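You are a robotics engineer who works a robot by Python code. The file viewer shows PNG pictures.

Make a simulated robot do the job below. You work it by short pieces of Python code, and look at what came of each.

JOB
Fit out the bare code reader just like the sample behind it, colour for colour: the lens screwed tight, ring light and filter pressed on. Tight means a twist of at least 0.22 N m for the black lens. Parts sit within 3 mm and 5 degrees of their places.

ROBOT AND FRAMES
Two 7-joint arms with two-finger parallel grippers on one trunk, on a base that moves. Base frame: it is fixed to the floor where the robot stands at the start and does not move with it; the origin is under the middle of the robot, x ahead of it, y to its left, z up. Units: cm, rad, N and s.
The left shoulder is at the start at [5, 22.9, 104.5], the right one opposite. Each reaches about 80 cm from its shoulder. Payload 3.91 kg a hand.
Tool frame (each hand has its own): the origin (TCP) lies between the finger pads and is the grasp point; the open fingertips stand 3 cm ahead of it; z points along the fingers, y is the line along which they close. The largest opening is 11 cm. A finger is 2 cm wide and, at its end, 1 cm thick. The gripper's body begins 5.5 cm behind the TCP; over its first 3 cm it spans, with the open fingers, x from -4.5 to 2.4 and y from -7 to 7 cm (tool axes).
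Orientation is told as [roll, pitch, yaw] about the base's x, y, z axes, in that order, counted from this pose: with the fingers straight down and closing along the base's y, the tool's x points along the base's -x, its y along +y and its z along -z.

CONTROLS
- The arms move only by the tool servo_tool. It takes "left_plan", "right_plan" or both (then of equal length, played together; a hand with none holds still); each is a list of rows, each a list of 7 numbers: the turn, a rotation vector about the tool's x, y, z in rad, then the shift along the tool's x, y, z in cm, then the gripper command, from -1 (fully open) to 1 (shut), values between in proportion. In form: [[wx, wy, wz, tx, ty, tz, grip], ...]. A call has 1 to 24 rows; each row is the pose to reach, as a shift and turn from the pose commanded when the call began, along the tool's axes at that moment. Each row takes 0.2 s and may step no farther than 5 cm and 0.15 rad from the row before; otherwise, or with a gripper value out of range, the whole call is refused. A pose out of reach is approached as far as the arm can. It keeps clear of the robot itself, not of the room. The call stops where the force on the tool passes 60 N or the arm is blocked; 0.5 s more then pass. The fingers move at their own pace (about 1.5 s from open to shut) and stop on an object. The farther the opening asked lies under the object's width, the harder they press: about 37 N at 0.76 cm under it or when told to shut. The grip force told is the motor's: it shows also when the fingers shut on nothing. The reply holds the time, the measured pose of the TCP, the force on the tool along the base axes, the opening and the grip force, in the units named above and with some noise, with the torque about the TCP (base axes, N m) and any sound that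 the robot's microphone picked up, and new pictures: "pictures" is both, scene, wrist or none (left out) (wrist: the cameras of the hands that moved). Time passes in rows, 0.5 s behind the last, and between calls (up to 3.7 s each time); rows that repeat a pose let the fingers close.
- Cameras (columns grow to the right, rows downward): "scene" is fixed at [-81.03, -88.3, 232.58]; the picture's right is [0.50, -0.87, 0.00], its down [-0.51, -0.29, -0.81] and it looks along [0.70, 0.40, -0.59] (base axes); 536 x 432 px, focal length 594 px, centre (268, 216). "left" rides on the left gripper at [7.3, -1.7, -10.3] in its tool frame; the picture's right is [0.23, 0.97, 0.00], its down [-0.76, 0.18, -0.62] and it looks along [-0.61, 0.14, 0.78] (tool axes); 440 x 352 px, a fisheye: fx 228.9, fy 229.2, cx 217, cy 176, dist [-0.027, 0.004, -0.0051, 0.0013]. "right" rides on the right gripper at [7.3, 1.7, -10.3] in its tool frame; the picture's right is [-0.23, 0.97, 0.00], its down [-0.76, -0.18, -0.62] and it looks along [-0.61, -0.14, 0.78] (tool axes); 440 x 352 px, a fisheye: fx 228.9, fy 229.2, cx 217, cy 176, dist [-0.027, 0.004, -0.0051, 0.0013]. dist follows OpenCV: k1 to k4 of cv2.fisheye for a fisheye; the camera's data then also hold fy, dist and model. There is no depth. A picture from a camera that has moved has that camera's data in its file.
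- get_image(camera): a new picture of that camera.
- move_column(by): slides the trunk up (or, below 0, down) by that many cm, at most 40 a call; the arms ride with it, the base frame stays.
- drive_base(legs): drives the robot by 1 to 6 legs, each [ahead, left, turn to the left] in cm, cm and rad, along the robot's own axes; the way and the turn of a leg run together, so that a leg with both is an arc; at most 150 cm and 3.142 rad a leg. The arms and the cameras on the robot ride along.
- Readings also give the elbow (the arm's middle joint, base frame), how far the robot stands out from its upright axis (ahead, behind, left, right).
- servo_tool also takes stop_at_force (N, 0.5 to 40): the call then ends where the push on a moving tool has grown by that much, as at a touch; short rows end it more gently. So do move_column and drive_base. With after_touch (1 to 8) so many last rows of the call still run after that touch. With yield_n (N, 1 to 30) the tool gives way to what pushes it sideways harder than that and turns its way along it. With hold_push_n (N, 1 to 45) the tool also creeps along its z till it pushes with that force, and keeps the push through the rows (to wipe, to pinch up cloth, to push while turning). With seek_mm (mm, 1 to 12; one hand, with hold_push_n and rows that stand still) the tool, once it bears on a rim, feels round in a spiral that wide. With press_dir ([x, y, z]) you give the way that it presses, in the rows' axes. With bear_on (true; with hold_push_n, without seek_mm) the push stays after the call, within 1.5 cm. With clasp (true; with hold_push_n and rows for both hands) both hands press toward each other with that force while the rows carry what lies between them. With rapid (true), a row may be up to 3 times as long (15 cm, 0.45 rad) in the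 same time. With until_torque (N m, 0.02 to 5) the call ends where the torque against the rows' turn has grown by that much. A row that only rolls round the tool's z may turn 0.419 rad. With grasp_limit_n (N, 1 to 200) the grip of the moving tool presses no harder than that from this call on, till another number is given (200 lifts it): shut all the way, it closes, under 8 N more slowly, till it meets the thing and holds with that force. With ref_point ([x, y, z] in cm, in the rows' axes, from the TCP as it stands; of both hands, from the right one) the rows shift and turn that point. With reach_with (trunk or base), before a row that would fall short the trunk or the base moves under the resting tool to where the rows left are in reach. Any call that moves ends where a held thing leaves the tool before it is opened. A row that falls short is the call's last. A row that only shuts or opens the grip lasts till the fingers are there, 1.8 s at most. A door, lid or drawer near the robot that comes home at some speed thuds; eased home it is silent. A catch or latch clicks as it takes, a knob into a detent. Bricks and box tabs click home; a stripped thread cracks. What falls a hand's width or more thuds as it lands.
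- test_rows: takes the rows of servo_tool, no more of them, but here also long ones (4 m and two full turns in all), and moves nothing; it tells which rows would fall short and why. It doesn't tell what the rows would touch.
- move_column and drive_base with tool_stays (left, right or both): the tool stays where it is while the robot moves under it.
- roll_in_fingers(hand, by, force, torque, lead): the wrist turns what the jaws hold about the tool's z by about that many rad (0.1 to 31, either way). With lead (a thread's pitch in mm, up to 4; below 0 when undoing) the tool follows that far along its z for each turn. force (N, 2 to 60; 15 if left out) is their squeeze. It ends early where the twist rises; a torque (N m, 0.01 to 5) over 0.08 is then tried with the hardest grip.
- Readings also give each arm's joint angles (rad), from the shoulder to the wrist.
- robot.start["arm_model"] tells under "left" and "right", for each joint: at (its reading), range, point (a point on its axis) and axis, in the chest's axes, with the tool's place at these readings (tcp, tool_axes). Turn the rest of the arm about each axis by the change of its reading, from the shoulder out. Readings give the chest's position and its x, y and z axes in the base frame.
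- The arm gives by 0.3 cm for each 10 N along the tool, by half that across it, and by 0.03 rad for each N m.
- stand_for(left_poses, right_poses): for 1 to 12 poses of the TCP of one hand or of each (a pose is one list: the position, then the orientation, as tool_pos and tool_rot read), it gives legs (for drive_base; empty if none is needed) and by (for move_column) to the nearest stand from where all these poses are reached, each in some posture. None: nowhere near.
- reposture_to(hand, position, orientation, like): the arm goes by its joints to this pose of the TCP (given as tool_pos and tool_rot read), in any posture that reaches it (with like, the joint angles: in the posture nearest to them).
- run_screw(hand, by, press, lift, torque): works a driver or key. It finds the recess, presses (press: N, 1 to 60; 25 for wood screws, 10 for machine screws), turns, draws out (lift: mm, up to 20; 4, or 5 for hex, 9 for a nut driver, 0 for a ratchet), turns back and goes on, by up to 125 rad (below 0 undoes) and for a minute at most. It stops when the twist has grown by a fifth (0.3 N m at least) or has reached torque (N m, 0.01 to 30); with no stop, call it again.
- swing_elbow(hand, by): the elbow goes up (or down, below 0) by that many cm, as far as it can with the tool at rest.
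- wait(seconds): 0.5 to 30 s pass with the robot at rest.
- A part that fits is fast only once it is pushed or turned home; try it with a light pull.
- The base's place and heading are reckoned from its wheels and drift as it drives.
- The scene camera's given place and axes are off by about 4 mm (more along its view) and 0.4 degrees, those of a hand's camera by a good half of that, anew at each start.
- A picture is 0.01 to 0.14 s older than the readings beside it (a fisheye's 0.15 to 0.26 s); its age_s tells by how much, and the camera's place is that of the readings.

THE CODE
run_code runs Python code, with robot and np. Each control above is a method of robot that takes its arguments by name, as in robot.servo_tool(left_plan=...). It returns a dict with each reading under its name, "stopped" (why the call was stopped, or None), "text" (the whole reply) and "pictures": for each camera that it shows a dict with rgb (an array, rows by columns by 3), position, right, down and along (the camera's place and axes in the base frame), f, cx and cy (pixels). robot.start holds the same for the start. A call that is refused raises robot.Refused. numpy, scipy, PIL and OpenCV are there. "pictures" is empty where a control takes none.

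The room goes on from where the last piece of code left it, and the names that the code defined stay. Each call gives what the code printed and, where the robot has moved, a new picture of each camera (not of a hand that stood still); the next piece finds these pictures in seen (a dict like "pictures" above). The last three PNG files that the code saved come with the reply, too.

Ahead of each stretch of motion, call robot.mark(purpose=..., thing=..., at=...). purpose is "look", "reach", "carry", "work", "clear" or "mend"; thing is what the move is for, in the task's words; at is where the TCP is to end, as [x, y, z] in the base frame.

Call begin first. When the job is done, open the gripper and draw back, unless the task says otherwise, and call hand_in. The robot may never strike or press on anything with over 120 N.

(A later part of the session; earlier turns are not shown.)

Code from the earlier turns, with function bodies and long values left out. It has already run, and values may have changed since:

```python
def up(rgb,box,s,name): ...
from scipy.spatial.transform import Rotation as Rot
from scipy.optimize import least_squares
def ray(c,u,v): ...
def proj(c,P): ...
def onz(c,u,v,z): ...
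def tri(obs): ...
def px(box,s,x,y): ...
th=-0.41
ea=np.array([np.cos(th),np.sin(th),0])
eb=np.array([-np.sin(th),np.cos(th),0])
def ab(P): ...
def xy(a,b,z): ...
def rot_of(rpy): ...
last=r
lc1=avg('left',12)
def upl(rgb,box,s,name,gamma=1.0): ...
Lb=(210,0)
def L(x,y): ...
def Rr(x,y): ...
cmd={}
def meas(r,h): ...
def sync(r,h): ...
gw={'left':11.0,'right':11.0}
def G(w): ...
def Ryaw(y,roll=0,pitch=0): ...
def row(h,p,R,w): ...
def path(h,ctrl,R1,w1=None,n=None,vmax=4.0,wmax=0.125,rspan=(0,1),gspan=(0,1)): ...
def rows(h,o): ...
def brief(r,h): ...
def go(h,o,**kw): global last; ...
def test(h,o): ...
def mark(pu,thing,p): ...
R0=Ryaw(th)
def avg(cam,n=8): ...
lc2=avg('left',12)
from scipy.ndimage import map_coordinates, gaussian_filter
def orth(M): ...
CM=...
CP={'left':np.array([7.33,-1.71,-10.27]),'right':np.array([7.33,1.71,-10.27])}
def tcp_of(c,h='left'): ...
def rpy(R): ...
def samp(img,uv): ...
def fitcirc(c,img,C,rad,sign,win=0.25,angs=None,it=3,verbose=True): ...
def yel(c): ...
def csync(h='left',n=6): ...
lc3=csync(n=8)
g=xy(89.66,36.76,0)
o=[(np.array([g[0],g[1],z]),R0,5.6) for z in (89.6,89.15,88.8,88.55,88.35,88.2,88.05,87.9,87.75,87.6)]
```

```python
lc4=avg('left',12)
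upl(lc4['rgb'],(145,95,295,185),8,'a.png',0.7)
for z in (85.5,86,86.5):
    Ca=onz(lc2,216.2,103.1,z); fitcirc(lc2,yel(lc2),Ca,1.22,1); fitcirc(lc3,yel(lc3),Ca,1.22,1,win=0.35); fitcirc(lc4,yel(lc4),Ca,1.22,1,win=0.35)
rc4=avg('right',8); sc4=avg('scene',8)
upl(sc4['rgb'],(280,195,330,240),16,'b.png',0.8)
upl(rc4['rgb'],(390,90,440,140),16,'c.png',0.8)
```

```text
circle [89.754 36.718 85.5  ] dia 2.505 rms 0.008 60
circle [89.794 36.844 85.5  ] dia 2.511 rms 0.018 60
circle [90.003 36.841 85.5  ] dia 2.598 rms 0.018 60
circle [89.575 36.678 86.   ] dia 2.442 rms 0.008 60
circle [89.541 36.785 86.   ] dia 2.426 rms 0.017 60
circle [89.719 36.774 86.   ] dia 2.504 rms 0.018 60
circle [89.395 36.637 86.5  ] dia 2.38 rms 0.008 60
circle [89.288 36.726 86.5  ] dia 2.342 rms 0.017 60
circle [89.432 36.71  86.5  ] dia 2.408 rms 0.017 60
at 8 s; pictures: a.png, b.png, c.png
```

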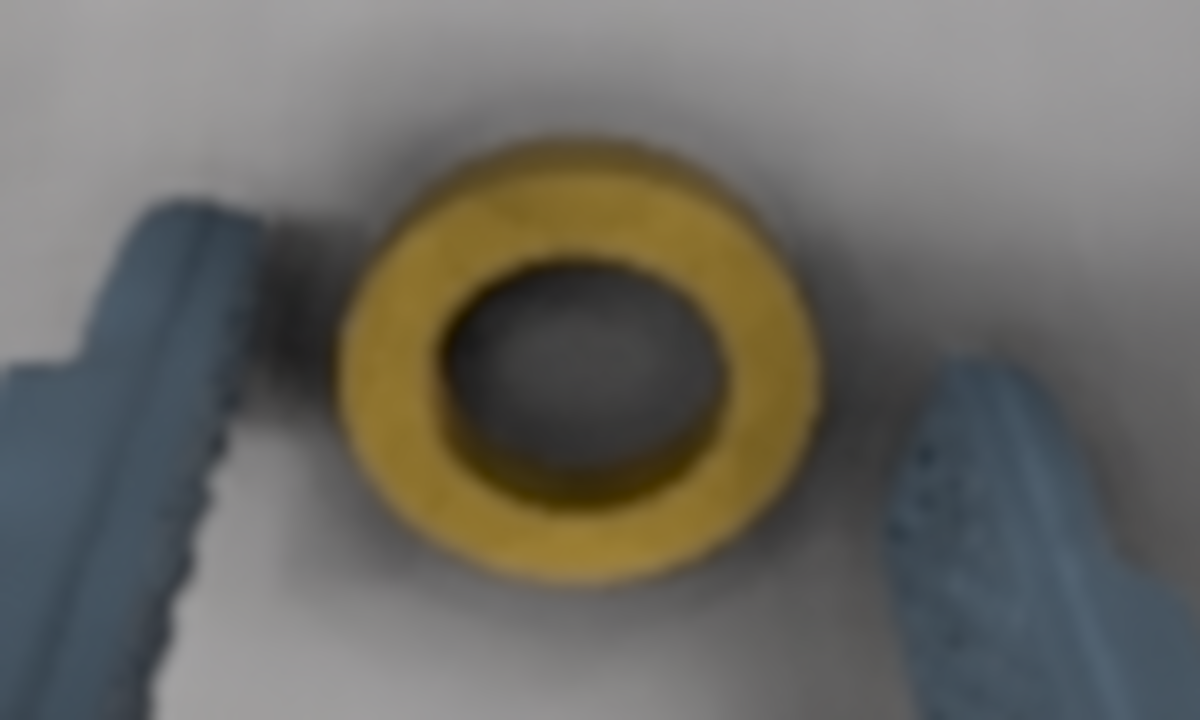

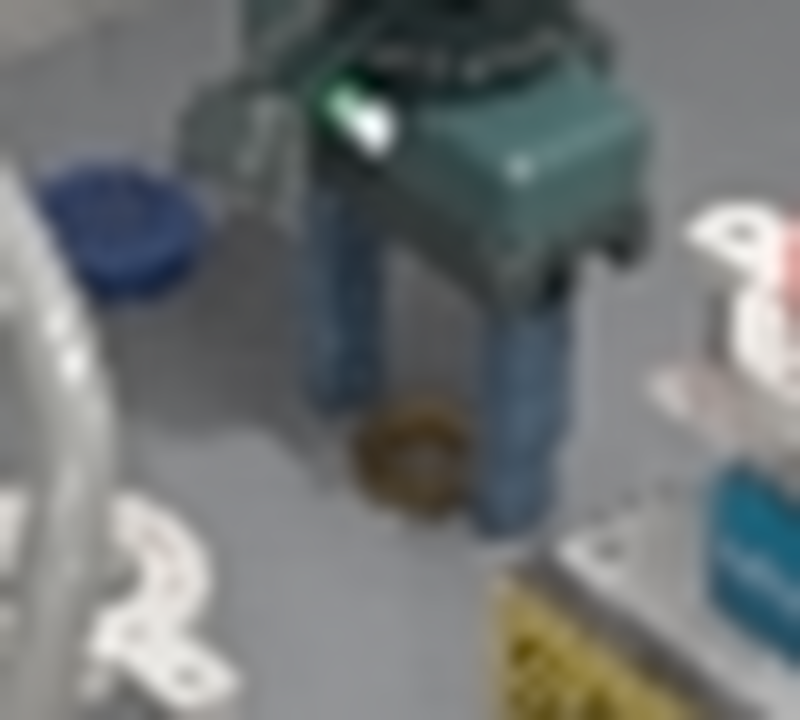

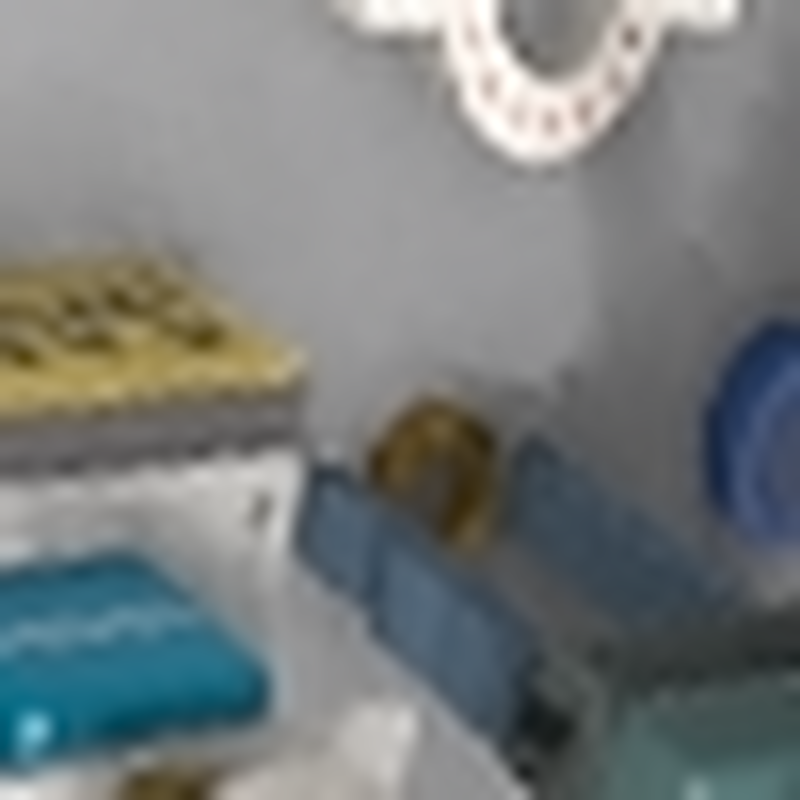

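```python
p0,Rc=cmd['left']
o=[(p0+[0,0,0.07],Rc,0.0)]*4
r=go('left',o,grasp_limit_n=20)
lc5=avg('left',10)
upl(lc5['rgb'],(145,95,295,185),8,'a.png',0.7)
def inhand(c,h='left'):
    """camera dict in a frame of the hand: a=-x_tool,b=y_tool,z=-z_tool, TCP at the origin, laid like the table frame"""
    d=dict(c); Rt=Ryaw(th); d['position']=Rt@CP[h]; M=Rt@CM[h]
    d['right'],d['down'],d['along']=M[:,0],M[:,1],M[:,2]; return d
for z in (-2.4,-2.6):
    fitcirc(inhand(lc5),yel(lc5),[0,0,z],1.22,1,win=0.35); fitcirc(inhand(lc5),yel(lc5),[0,0,z],1.92,-1,win=0.2,angs=np.r_[-50:50:5])
```

```text
t 10.2 stopped None | ab [89.464 36.605 89.02 ] rot [-0.003, -0.001, -0.409] F [-0.7, -0.6, 0.0] T [0.01, -0.01, 0.01] w 3.69 gf 17.4
  joints [1.85, 0.724, -1.99, 1.086, -1.276, 1.466, -2.831] elbow ab [ 60.563  44.019 110.23 ] chest [29.82, -10.46, 104.56]
   ['left_mean force: [0.01, -0.1, -0.1]', 'right_mean force: [0.12, -0.11, -0.27]', "left joints allow a turn about the tool's z of: [0.175, -5.934]"]
circle [-0.097  0.115 -2.4  ] dia 2.398 rms 0.018 60
circle [-0.161  0.116 -2.4  ] dia 3.895 rms 0.004 20
circle [ 0.018  0.144 -2.6  ] dia 2.435 rms 0.018 60
circle [-0.044  0.145 -2.6  ] dia 3.95 rms 0.003 20
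at 10 s; pictures: scene, left, a.png
```

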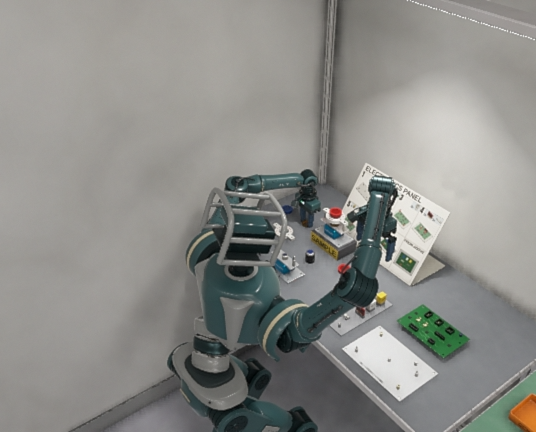

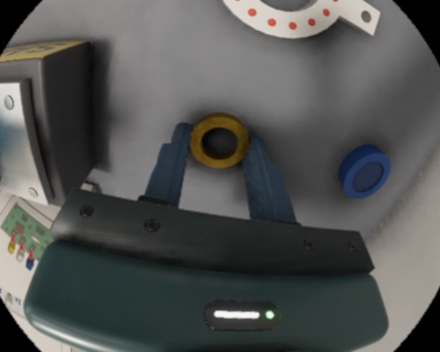

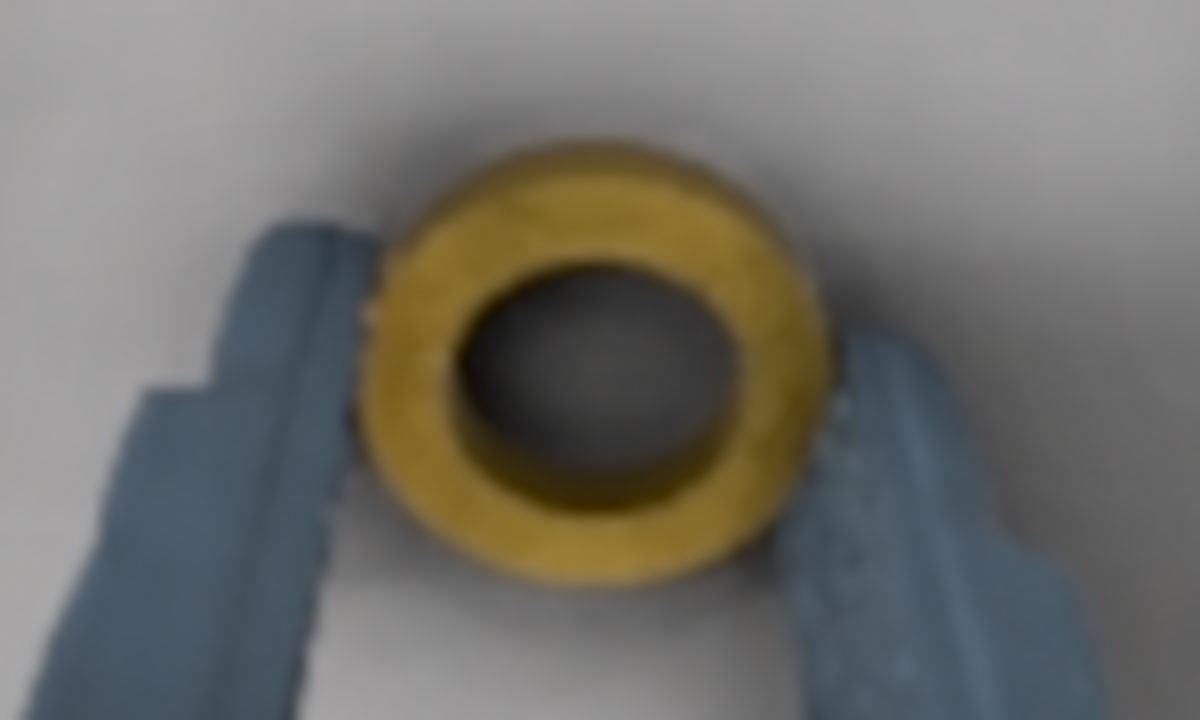

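```python
goal=xy(65,19.3,99.8)
o=path('left',[xy(89.3,36.7,98),xy(78,36,105),xy(65.5,22,105),goal],R0,vmax=3.6)
for x in o: print(ab(x[0]))
test('left',o)
mark("carry","brass spacer ring",xy(65,19.3,94.6))
r=go('left',o)
lc6=csync(n=12)
upl(lc6['rgb'],(90,30,350,210),5,'a.png',0.9)
rc6=avg('right',8)
upl(rc6['rgb'],(350,10,440,110),10,'b.png',0.9)
```

```text
[89.45  36.72  90.114]
[89.247 36.701 91.783]
[88.73  36.642 93.905]
[87.69  36.483 96.287]
[85.962 36.12  98.633]
[ 83.578  35.427 100.636]
[ 80.786  34.323 102.143]
[ 77.885  32.788 103.195]
[ 75.1    30.881 103.893]
[ 72.518  28.756 104.253]
[ 70.201  26.556 104.251]
[ 68.225  24.413 103.856]
[ 66.685  22.474 103.056]
[ 65.666  20.912 101.926]
[ 65.162  19.86  100.722]
[65.  19.3 99.8]
every row is in reach
t 13.8 stopped None | ab [64.95  19.125 99.67 ] rot [0.003, 0.005, -0.41] F [-0.1, 0.9, 0.6] T [-0.02, -0.01, 0.03] w 3.69 gf 17.5
  joints [2.274, 0.857, -1.847, 2.166, -1.049, 1.555, -1.895] elbow ab [ 54.     47.077 118.44 ] chest [29.72, -10.47, 104.67]
   ["left joints allow a turn about the tool's z of: [1.222, -5.236]"]
true tcp [64.963 19.286 99.655] [ 0.002  0.004 -0.41 ]
at 14 s; pictures: scene, left, a.png, b.png
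```

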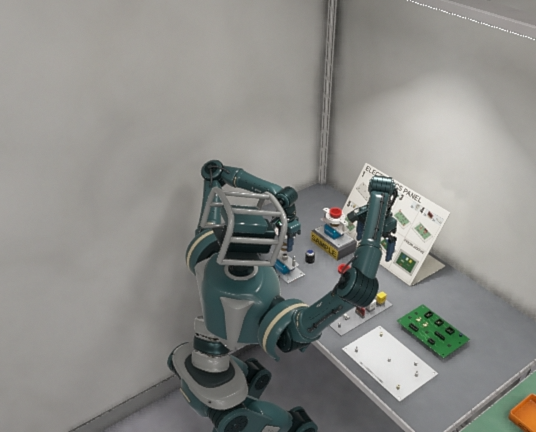

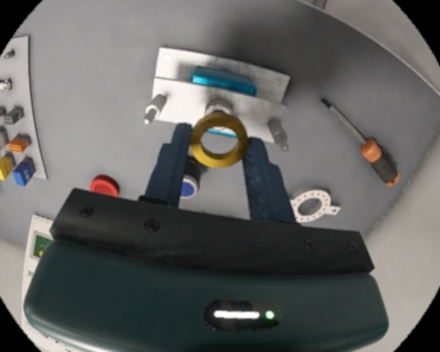

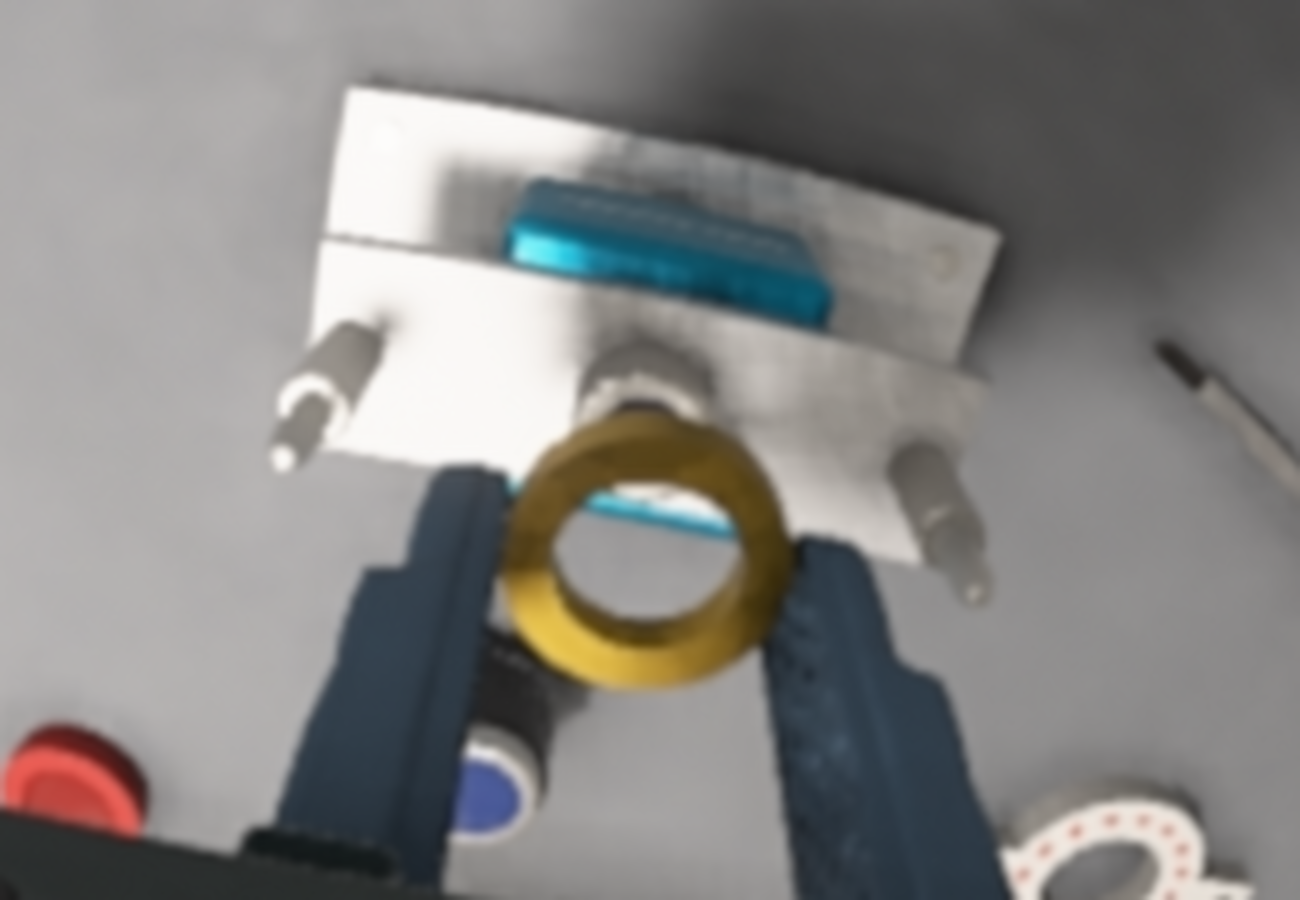

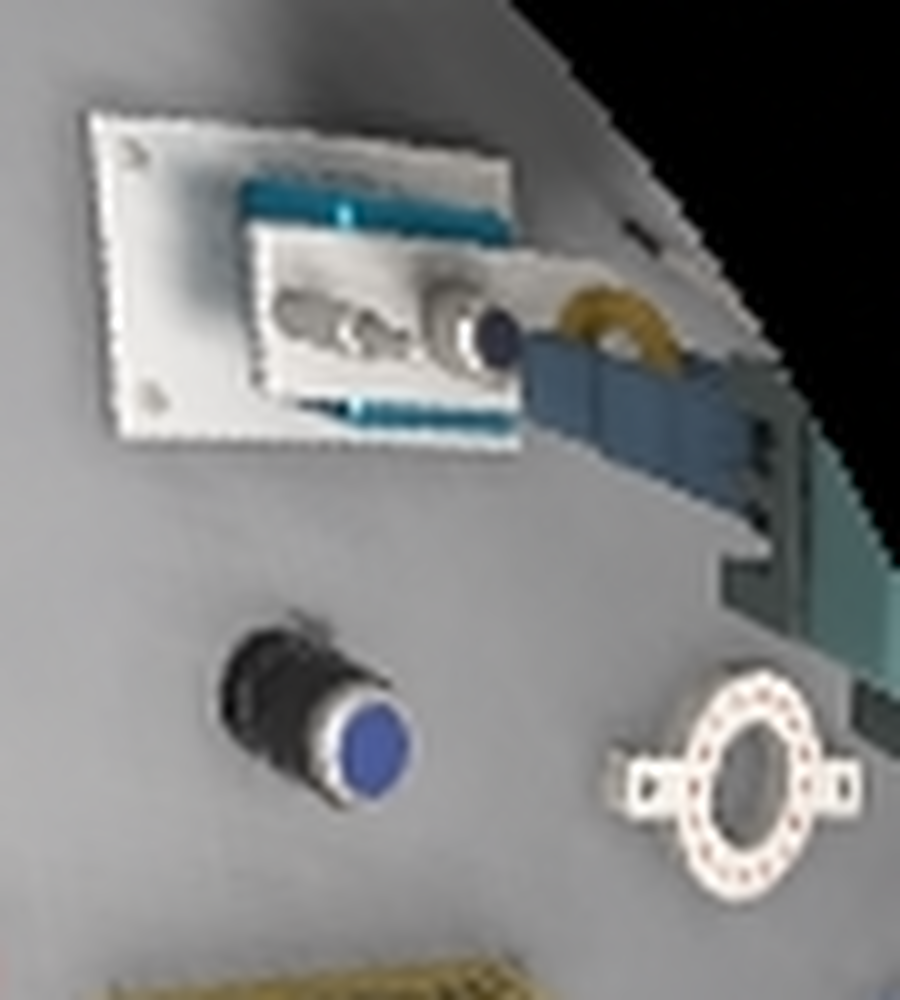

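```python
def L6(x,y): return (lc6,*px((90,30),5,x,y))
T={'tipR':[L6(284,458),L(243,272)],'tipL':[L6(975,593),L(858,477)],
'plate nr':[L6(346,86),L(170,58)],'plate nl':[L6(1003,231),L(820,262)],
'top nl':[L6(990,380),L(836,356)],'top nr':[L6(322,240),L(215,162)],'top fl':[L6(922,562),L(770,542)],
'screw nl':[L6(944,261),L(762,292)],'lens':[L6(483,797),L(270,826)],'drv':[L6(1160,345),(lc1,*px((0,40),3,1000,31))]}
for k,o in T.items():
    X,e=tri(o); print(k,ab(X),e)
upl(lc6['rgb'],(195,85,245,135),18,'a.png',1.0)
upl(lc6['rgb'],(130,85,180,135),18,'b.png',1.3)
upl(lc6['rgb'],(255,105,305,155),18,'c.png',1.0)
```

```text
tipR [65.115 14.072 95.371] [0.11, 0.11]
tipL [65.071 24.672 95.414] [0.03, 0.03]
plate nr [61.046 12.398 86.362] [0.02, 0.02]
plate nl [60.904 26.455 86.269] [0.05, 0.05]
top nl [63.011 25.478 90.916] [0.06, 0.06]
top nr [63.187 13.419 90.928] [0.05, 0.05]
top fl [67.127 25.641 90.587] [0.0, 0.0]
screw nl [62.055 25.559 85.861] [0.06, 0.06]
lens [76.155 18.07  89.512] [0.08, 0.08]
drv [62.333 31.776 85.257] [0.14, 0.14]
at 14 s; pictures: a.png, b.png, c.png
```

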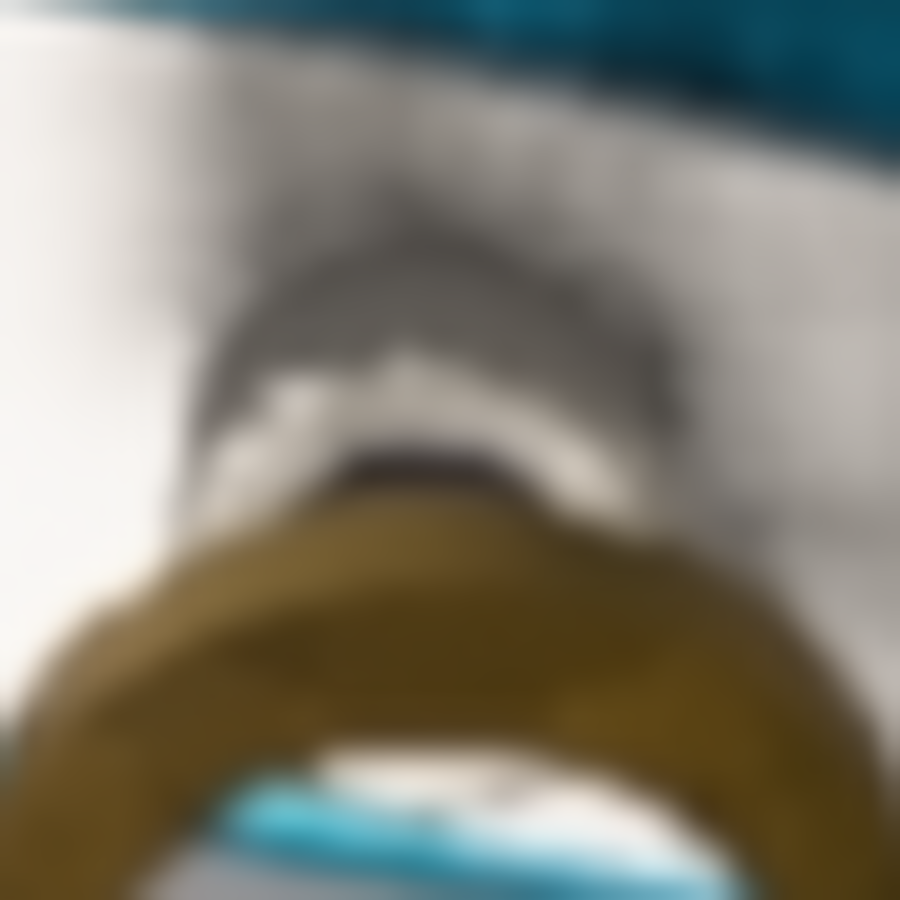

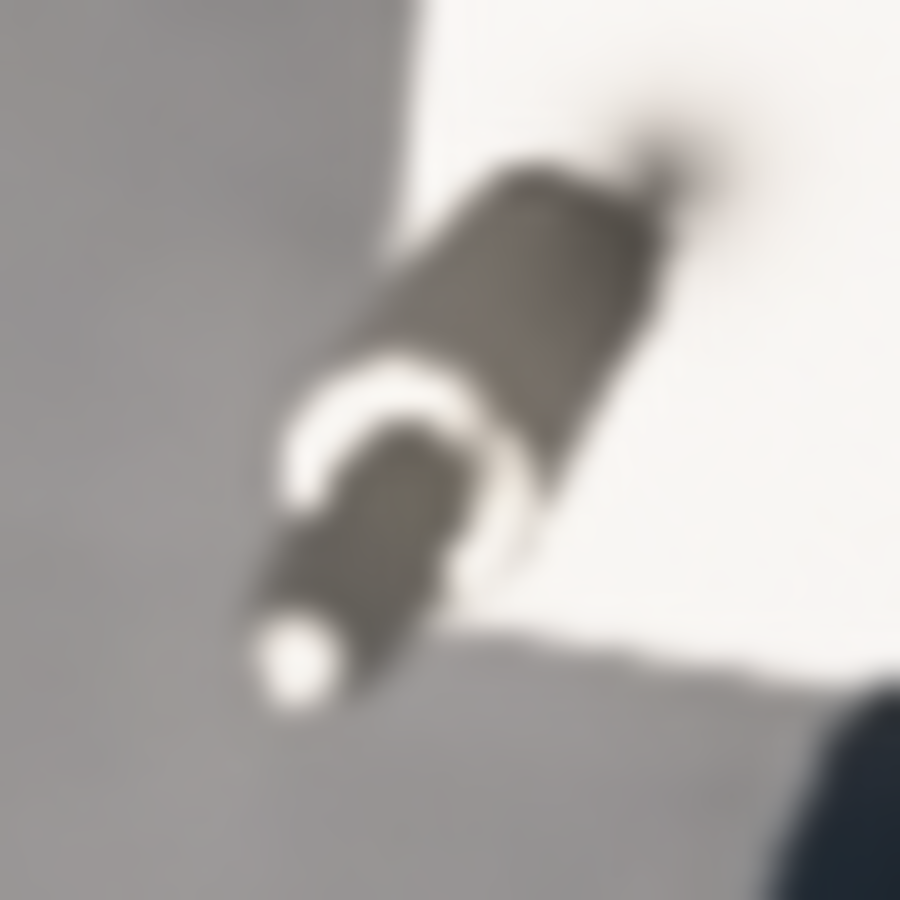

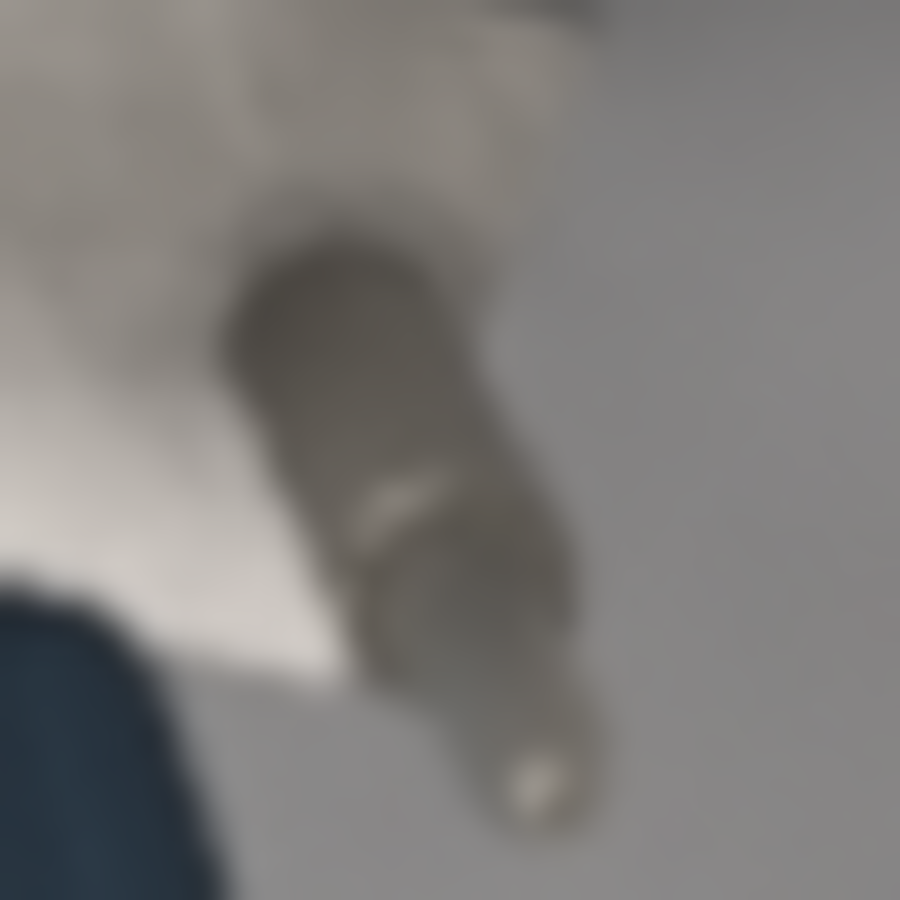

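```python
go('left',path('left',[xy(65.18,19.29,95.95)],R0,vmax=1.3))
lc7=csync(n=12)
upl(lc7['rgb'],(120,70,320,200),6,'a.png',0.9)
upl(lc7['rgb'],(180,100,260,175),13,'b.png',0.8)
```

```text
t 15.0 stopped None | ab [65.187 19.206 96.32 ] rot [-0.001, -0.003, -0.416] F [-1.2, 0.7, 7.2] T [0.08, 0.02, 0.0] w 3.69 gf 17.0
  joints [2.229, 0.86, -1.904, 2.208, -1.129, 1.477, -1.887] elbow ab [ 54.241  47.05  117.52 ] chest [29.71, -10.63, 104.49]
   ["left joints allow a turn about the tool's z of: [1.222, -5.236]"]
true tcp [65.109 19.173 96.197] [ 0.    -0.002 -0.418]
at 15 s; pictures: scene, left, a.png, b.png
```

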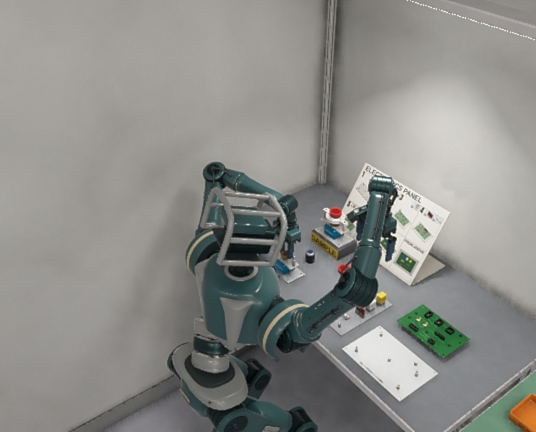

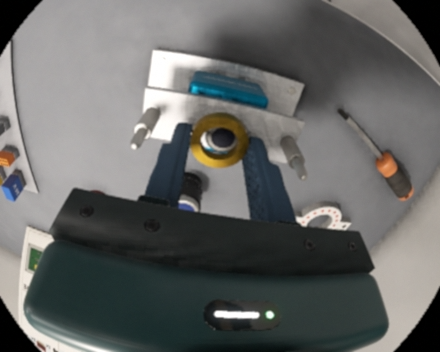

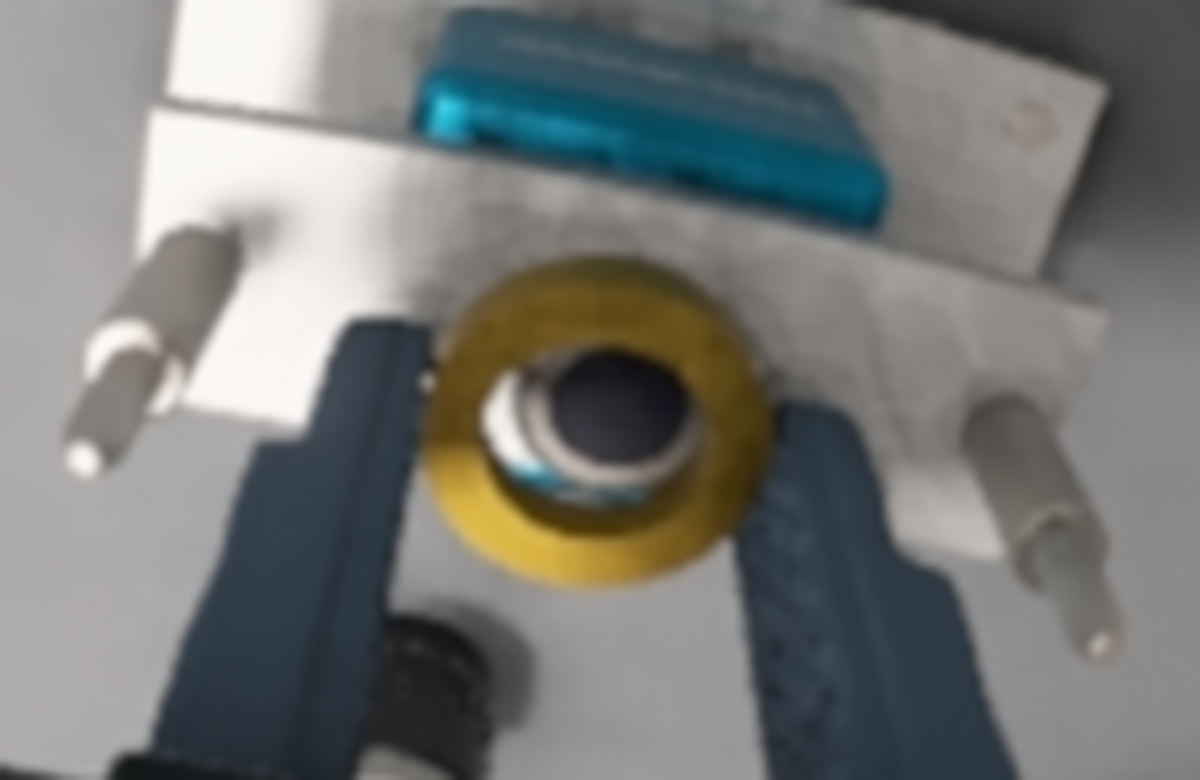

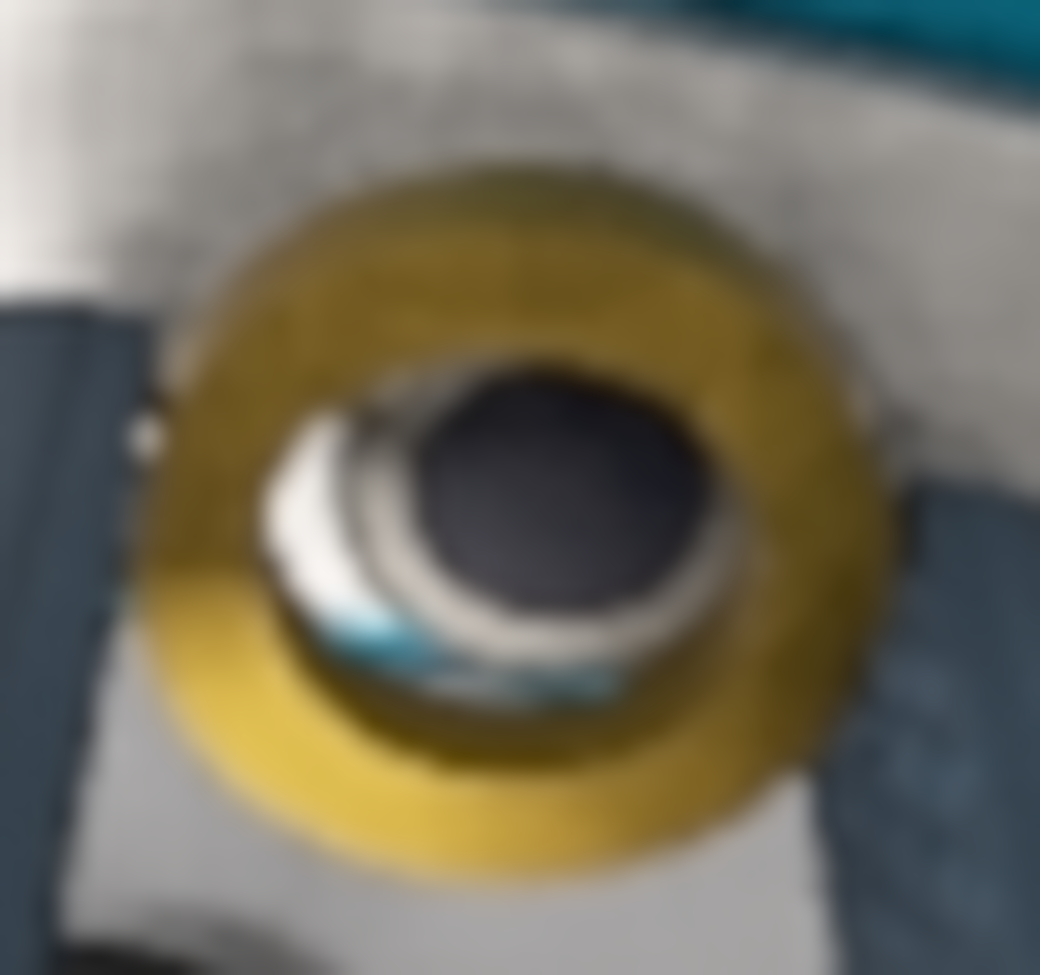

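```python
def gray(c): return c['rgb'].mean(2)
print(ab(tri([(lc7,*px((180,100),13,565,487)),L(537,355)])[0]))
def L7(x,y): return (lc7,*px((120,70),6,x,y))
print('tipR',ab(tri([L7(84,459),L6(284,458),L(243,272)])[0]),'tipL',ab(tri([L7(1100,645),L6(975,593),L(858,477)])[0]))
ih=inhand(lc7)
for z in (-2.8,-3.0,-3.3,-3.6):
    print('z',z)
    C=onz(ih,*px((180,100),13,565,487),z)
    fitcirc(ih,gray(lc7),C,0.75,1,win=0.2,angs=np.r_[-130:70:6])
    C=onz(lc1,*px(Lb,8,537,355),96.2+z); fitcirc(lc1,gray(lc1),C,0.75,1,win=0.3)
for z in (-2.3,-2.45):
    fitcirc(ih,yel(lc7),[0,0,z],1.92,-1,win=0.2,angs=np.r_[-50:50:5]); fitcirc(ih,lc7['rgb'][...,0],[0,0,z],1.22,1,win=0.15,angs=np.r_[-70:40:5])
for z in (-2.9,-3.0,-3.1):
    fitcirc(inhand(lc6),yel(lc6),[0,0,z],1.92,-1,win=0.2,angs=np.r_[120:240:5])
fitcirc(inhand(lc6),yel(lc6),[0,0,-2.45],1.92,-1,win=0.2,angs=np.r_[-50:50:5])
```

```text
[65.087 19.556 92.642]
tipR [65.135 14.115 95.451] tipL [65.02  24.639 95.643]
z -2.8
circle [-0.371  0.289 -2.8  ] dia 1.504 rms 0.008 34
circle [65.064 19.284 93.4  ] dia 1.478 rms 0.014 60
z -3.0
circle [-0.266  0.32  -3.   ] dia 1.528 rms 0.008 34
circle [65.067 19.337 93.2  ] dia 1.487 rms 0.014 60
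z -3.3
circle [-0.104  0.366 -3.3  ] dia 1.562 rms 0.009 34
circle [65.074 19.417 92.9  ] dia 1.501 rms 0.014 60
z -3.6
circle [ 0.057  0.411 -3.6  ] dia 1.595 rms 0.008 34
circle [65.08  19.497 92.6  ] dia 1.516 rms 0.015 60
circle [-0.131  0.069 -2.3  ] dia 3.686 rms 0.005 20
circle [-0.171  0.11  -2.3  ] dia 2.444 rms 0.007 22
circle [-0.037  0.09  -2.45 ] dia 3.715 rms 0.005 20
circle [-0.097  0.134 -2.45 ] dia 2.495 rms 0.007 22
circle [-0.358  0.03  -2.9  ] dia 3.419 rms 0.021 24
circle [-0.308  0.043 -3.   ] dia 3.441 rms 0.021 24
circle [-0.251  0.056 -3.1  ] dia 3.474 rms 0.022 24
circle [-0.032  0.056 -2.45 ] dia 3.733 rms 0.01 20
at 15 s; pictures: none, as the robot has not moved
```

```python
cmd['left']=(xy(65.18,19.29,95.95),R0)
o=[(xy(65.14,19.32,96.3),R0,0),(xy(64.96,19.49,96.4),R0,0)]
go('left',o)
lc8=avg('left',12); p,R=tcp_of(lc8); print(ab(p),rpy(R))
ih=inhand(lc8)
for z in (-3.0,-3.2,-3.4):
    C=onz(ih,*px((180,100),13,530,487),z)
    fitcirc(ih,gray(lc8),C,0.76,1,win=0.25,angs=np.r_[-110:110:6])
upl(lc8['rgb'],(180,100,260,175),13,'b.png',0.8)
```

```text
t 15.8 stopped None | ab [65.05  19.495 96.52 ] rot [-0.002, -0.003, -0.417] F [0.0, 0.4, -0.1] T [0.0, 0.0, -0.01] w 3.69 gf 16.8
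  joints [2.234, 0.876, -1.899, 2.215, -1.126, 1.485, -1.892] elbow ab [ 53.897  47.664 117.05 ] chest [29.75, -10.63, 104.47]
   ["left joints allow a turn about the tool's z of: [1.222, -5.236]"]
[64.98  19.516 96.351] [-0.002 -0.003 -0.418]
circle [-0.274  0.085 -3.   ] dia 1.511 rms 0.007 37
circle [-0.168  0.112 -3.2  ] dia 1.535 rms 0.008 37
circle [-0.061  0.14  -3.4  ] dia 1.557 rms 0.008 37
at 16 s; pictures: scene, left, b.png
```

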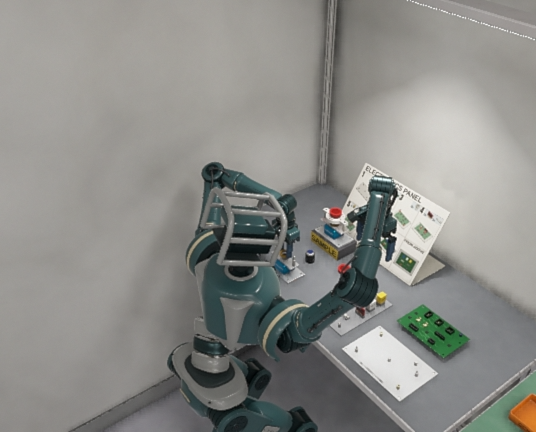

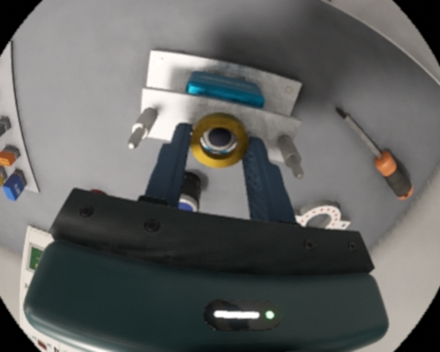

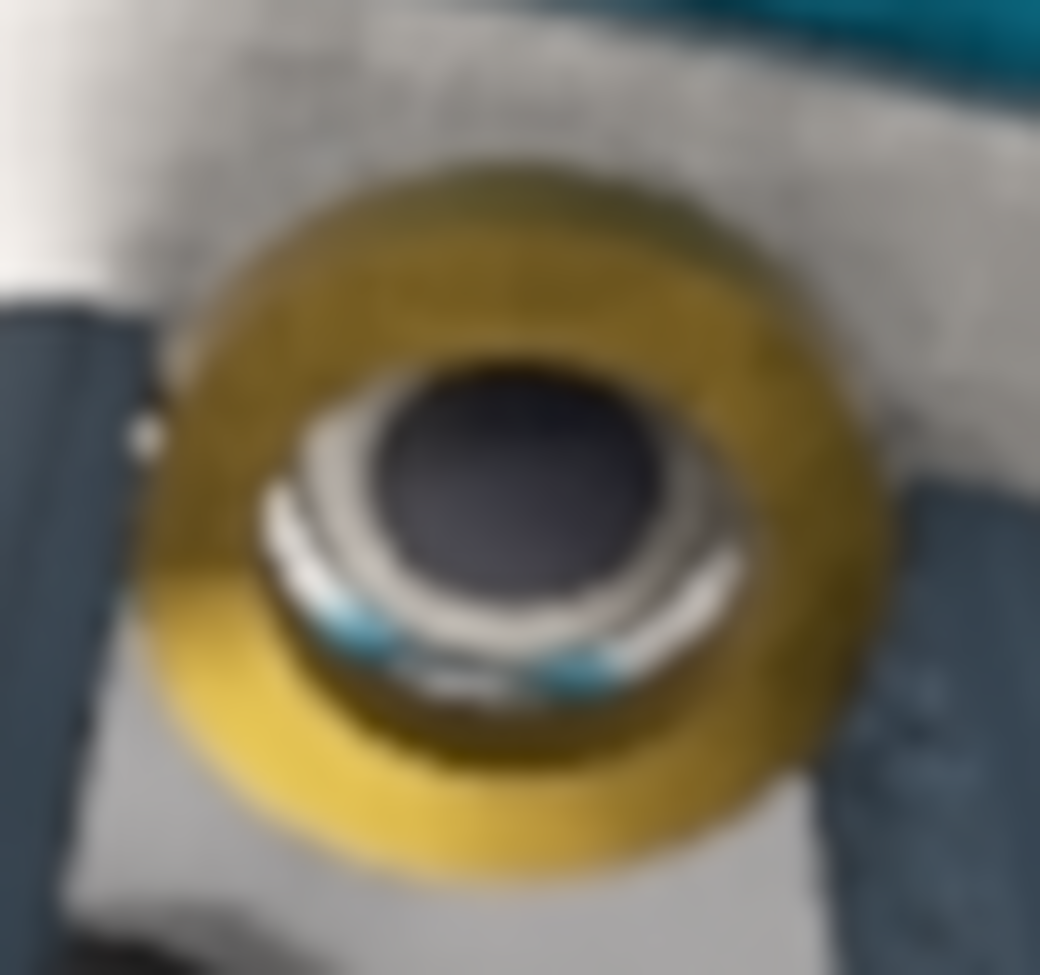

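```python
o=[(xy(64.92,19.49,z),R0,0) for z in (96.15,95.9,95.6,95.3,95.0,94.75,94.55,94.35,94.15,93.95,93.75,93.55)]
go('left',o,stop_at_force=4)
lc9=avg('left',12); p,R=tcp_of(lc9); print(ab(p),rpy(R))
upl(lc9['rgb'],(120,80,320,210),6,'a.png',0.9)
```

```text
t 18.2 stopped stopped in row 9 (left hand): the force on the tool changed by as much as was asked; the commanded pose now lies on the row's line, as far along as the tool got | ab [64.996 19.319 94.82 ] rot [-0.002, -0.004, -0.417] F [0.3, 0.6, 0.2] T [0.01, 0.0, 0.01] w 3.69 gf 17.3
  joints [2.208, 0.873, -1.937, 2.236, -1.173, 1.44, -1.88] elbow ab [ 54.346  47.587 116.83 ] chest [29.74, -10.6, 104.6]
   ["left joints allow a turn about the tool's z of: [1.222, -5.061]", "stopped in row 9 (left hand): the force on the tool changed by as much as was asked; the commanded pose now lies on the row's line, as far along as the tool got"]
[65.09  19.592 94.712] [-0.002 -0.004 -0.419]
at 18 s; pictures: scene, left, a.png
```

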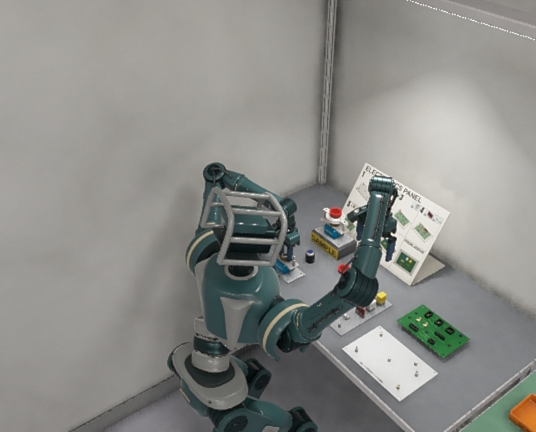

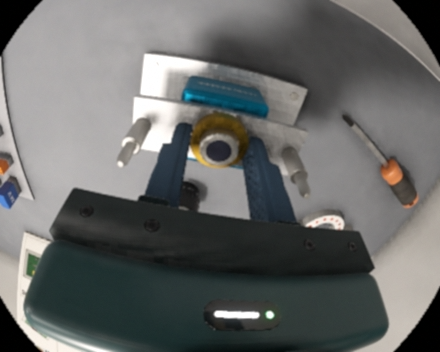

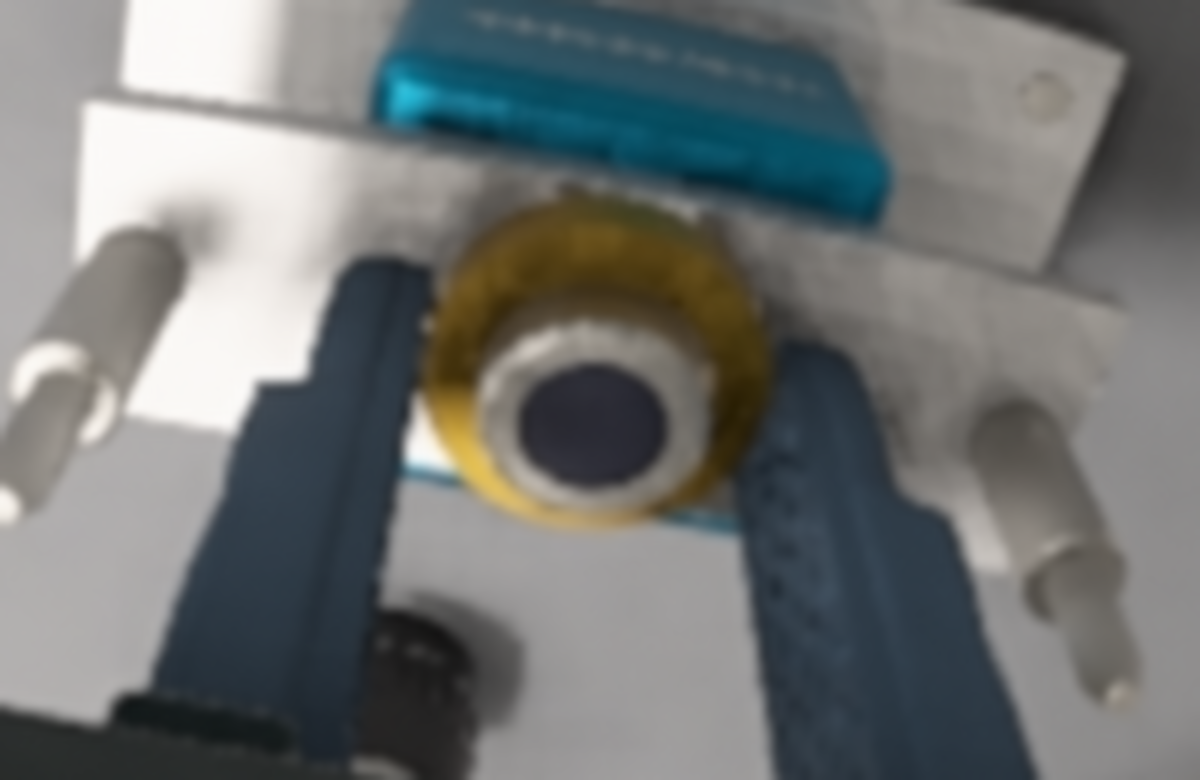

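```python
ih=inhand(lc9)
for z in (-1.3,-1.5,-1.7):
    C=onz(ih,*px((120,80),6,592,425),z); fitcirc(ih,gray(lc9),C,0.76,1,win=0.25)
print(last['left_tool_pos'],last['left_joint angles'])
neck_read=ab(np.array(last['left_tool_pos']))
cmd['left']=(xy(64.95,19.49,94.72),R0); gw['left']=0
mark("clear","brass spacer ring",xy(65,19.5,101))
p=cmd['left'][0]
go('left',[(p,R0,5.2)]*2)
lc10=avg('left',10)
upl(lc10['rgb'],(120,80,320,210),6,'a.png',0.9)
mark("reach","black lens",xy(76,17.95,90.8))
o=path('left',[xy(65,19.5,101),xy(70,18.7,103),xy(75.8,18,101),xy(75.9,17.95,96)],R0,w1=5.6,vmax=3.0)
for x in o: print(ab(x[0]))
go('left',o)
lc11=csync(n=12)
upl(lc11['rgb'],(100,0,340,200),5,'b.png',0.8)
```

```text
circle [-0.228  0.029 -1.3  ] dia 1.503 rms 0.008 60
circle [-0.105  0.059 -1.5  ] dia 1.529 rms 0.009 60
circle [ 0.018  0.089 -1.7  ] dia 1.555 rms 0.009 60
[67.31, -8.19, 94.82] [2.208, 0.873, -1.937, 2.236, -1.173, 1.44, -1.88]
t 18.9 stopped None | ab [64.833 19.619 94.76 ] rot [-0.002, -0.004, -0.417] F [0.2, 0.0, -1.1] T [-0.03, 0.02, -0.01] w 5.21 gf 0.1
  joints [2.21, 0.876, -1.936, 2.239, -1.173, 1.442, -1.878] elbow ab [ 54.612  47.55  116.74 ] chest [29.74, -10.6, 104.6]
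   ['left_mean force: [0.23, 0.19, 0.09]', 'right_mean force: [-0.21, 0.17, -0.11]', "left joints allow a turn about the tool's z of: [1.222, -5.061]"]
[64.989 19.487 95.857]
[65.233 19.454 97.779]
[ 66.114  19.322 100.111]
[ 68.331  18.992 101.771]
[ 71.248  18.582 101.944]
[ 73.88   18.235 100.988]
[75.361 18.037 99.011]
[75.823 17.968 97.135]
[75.9  17.95 96.  ]
t 21.1 stopped None | ab [75.919 17.895 96.04 ] rot [0.003, -0.003, -0.411] F [-0.2, 0.1, 0.3] T [-0.01, 0.0, 0.0] w 5.6 gf 0.1
  joints [2.098, 0.67, -1.92, 1.794, -1.18, 1.482, -2.101] elbow ab [ 59.035  42.668 116.78 ] chest [29.74, -10.6, 104.65]
   ["left joints allow a turn about the tool's z of: [0.873, -5.411]"]
true tcp [75.897 17.702 95.904] [-0.    -0.003 -0.411]
at 21 s; pictures: scene, left, a.png, b.png
```

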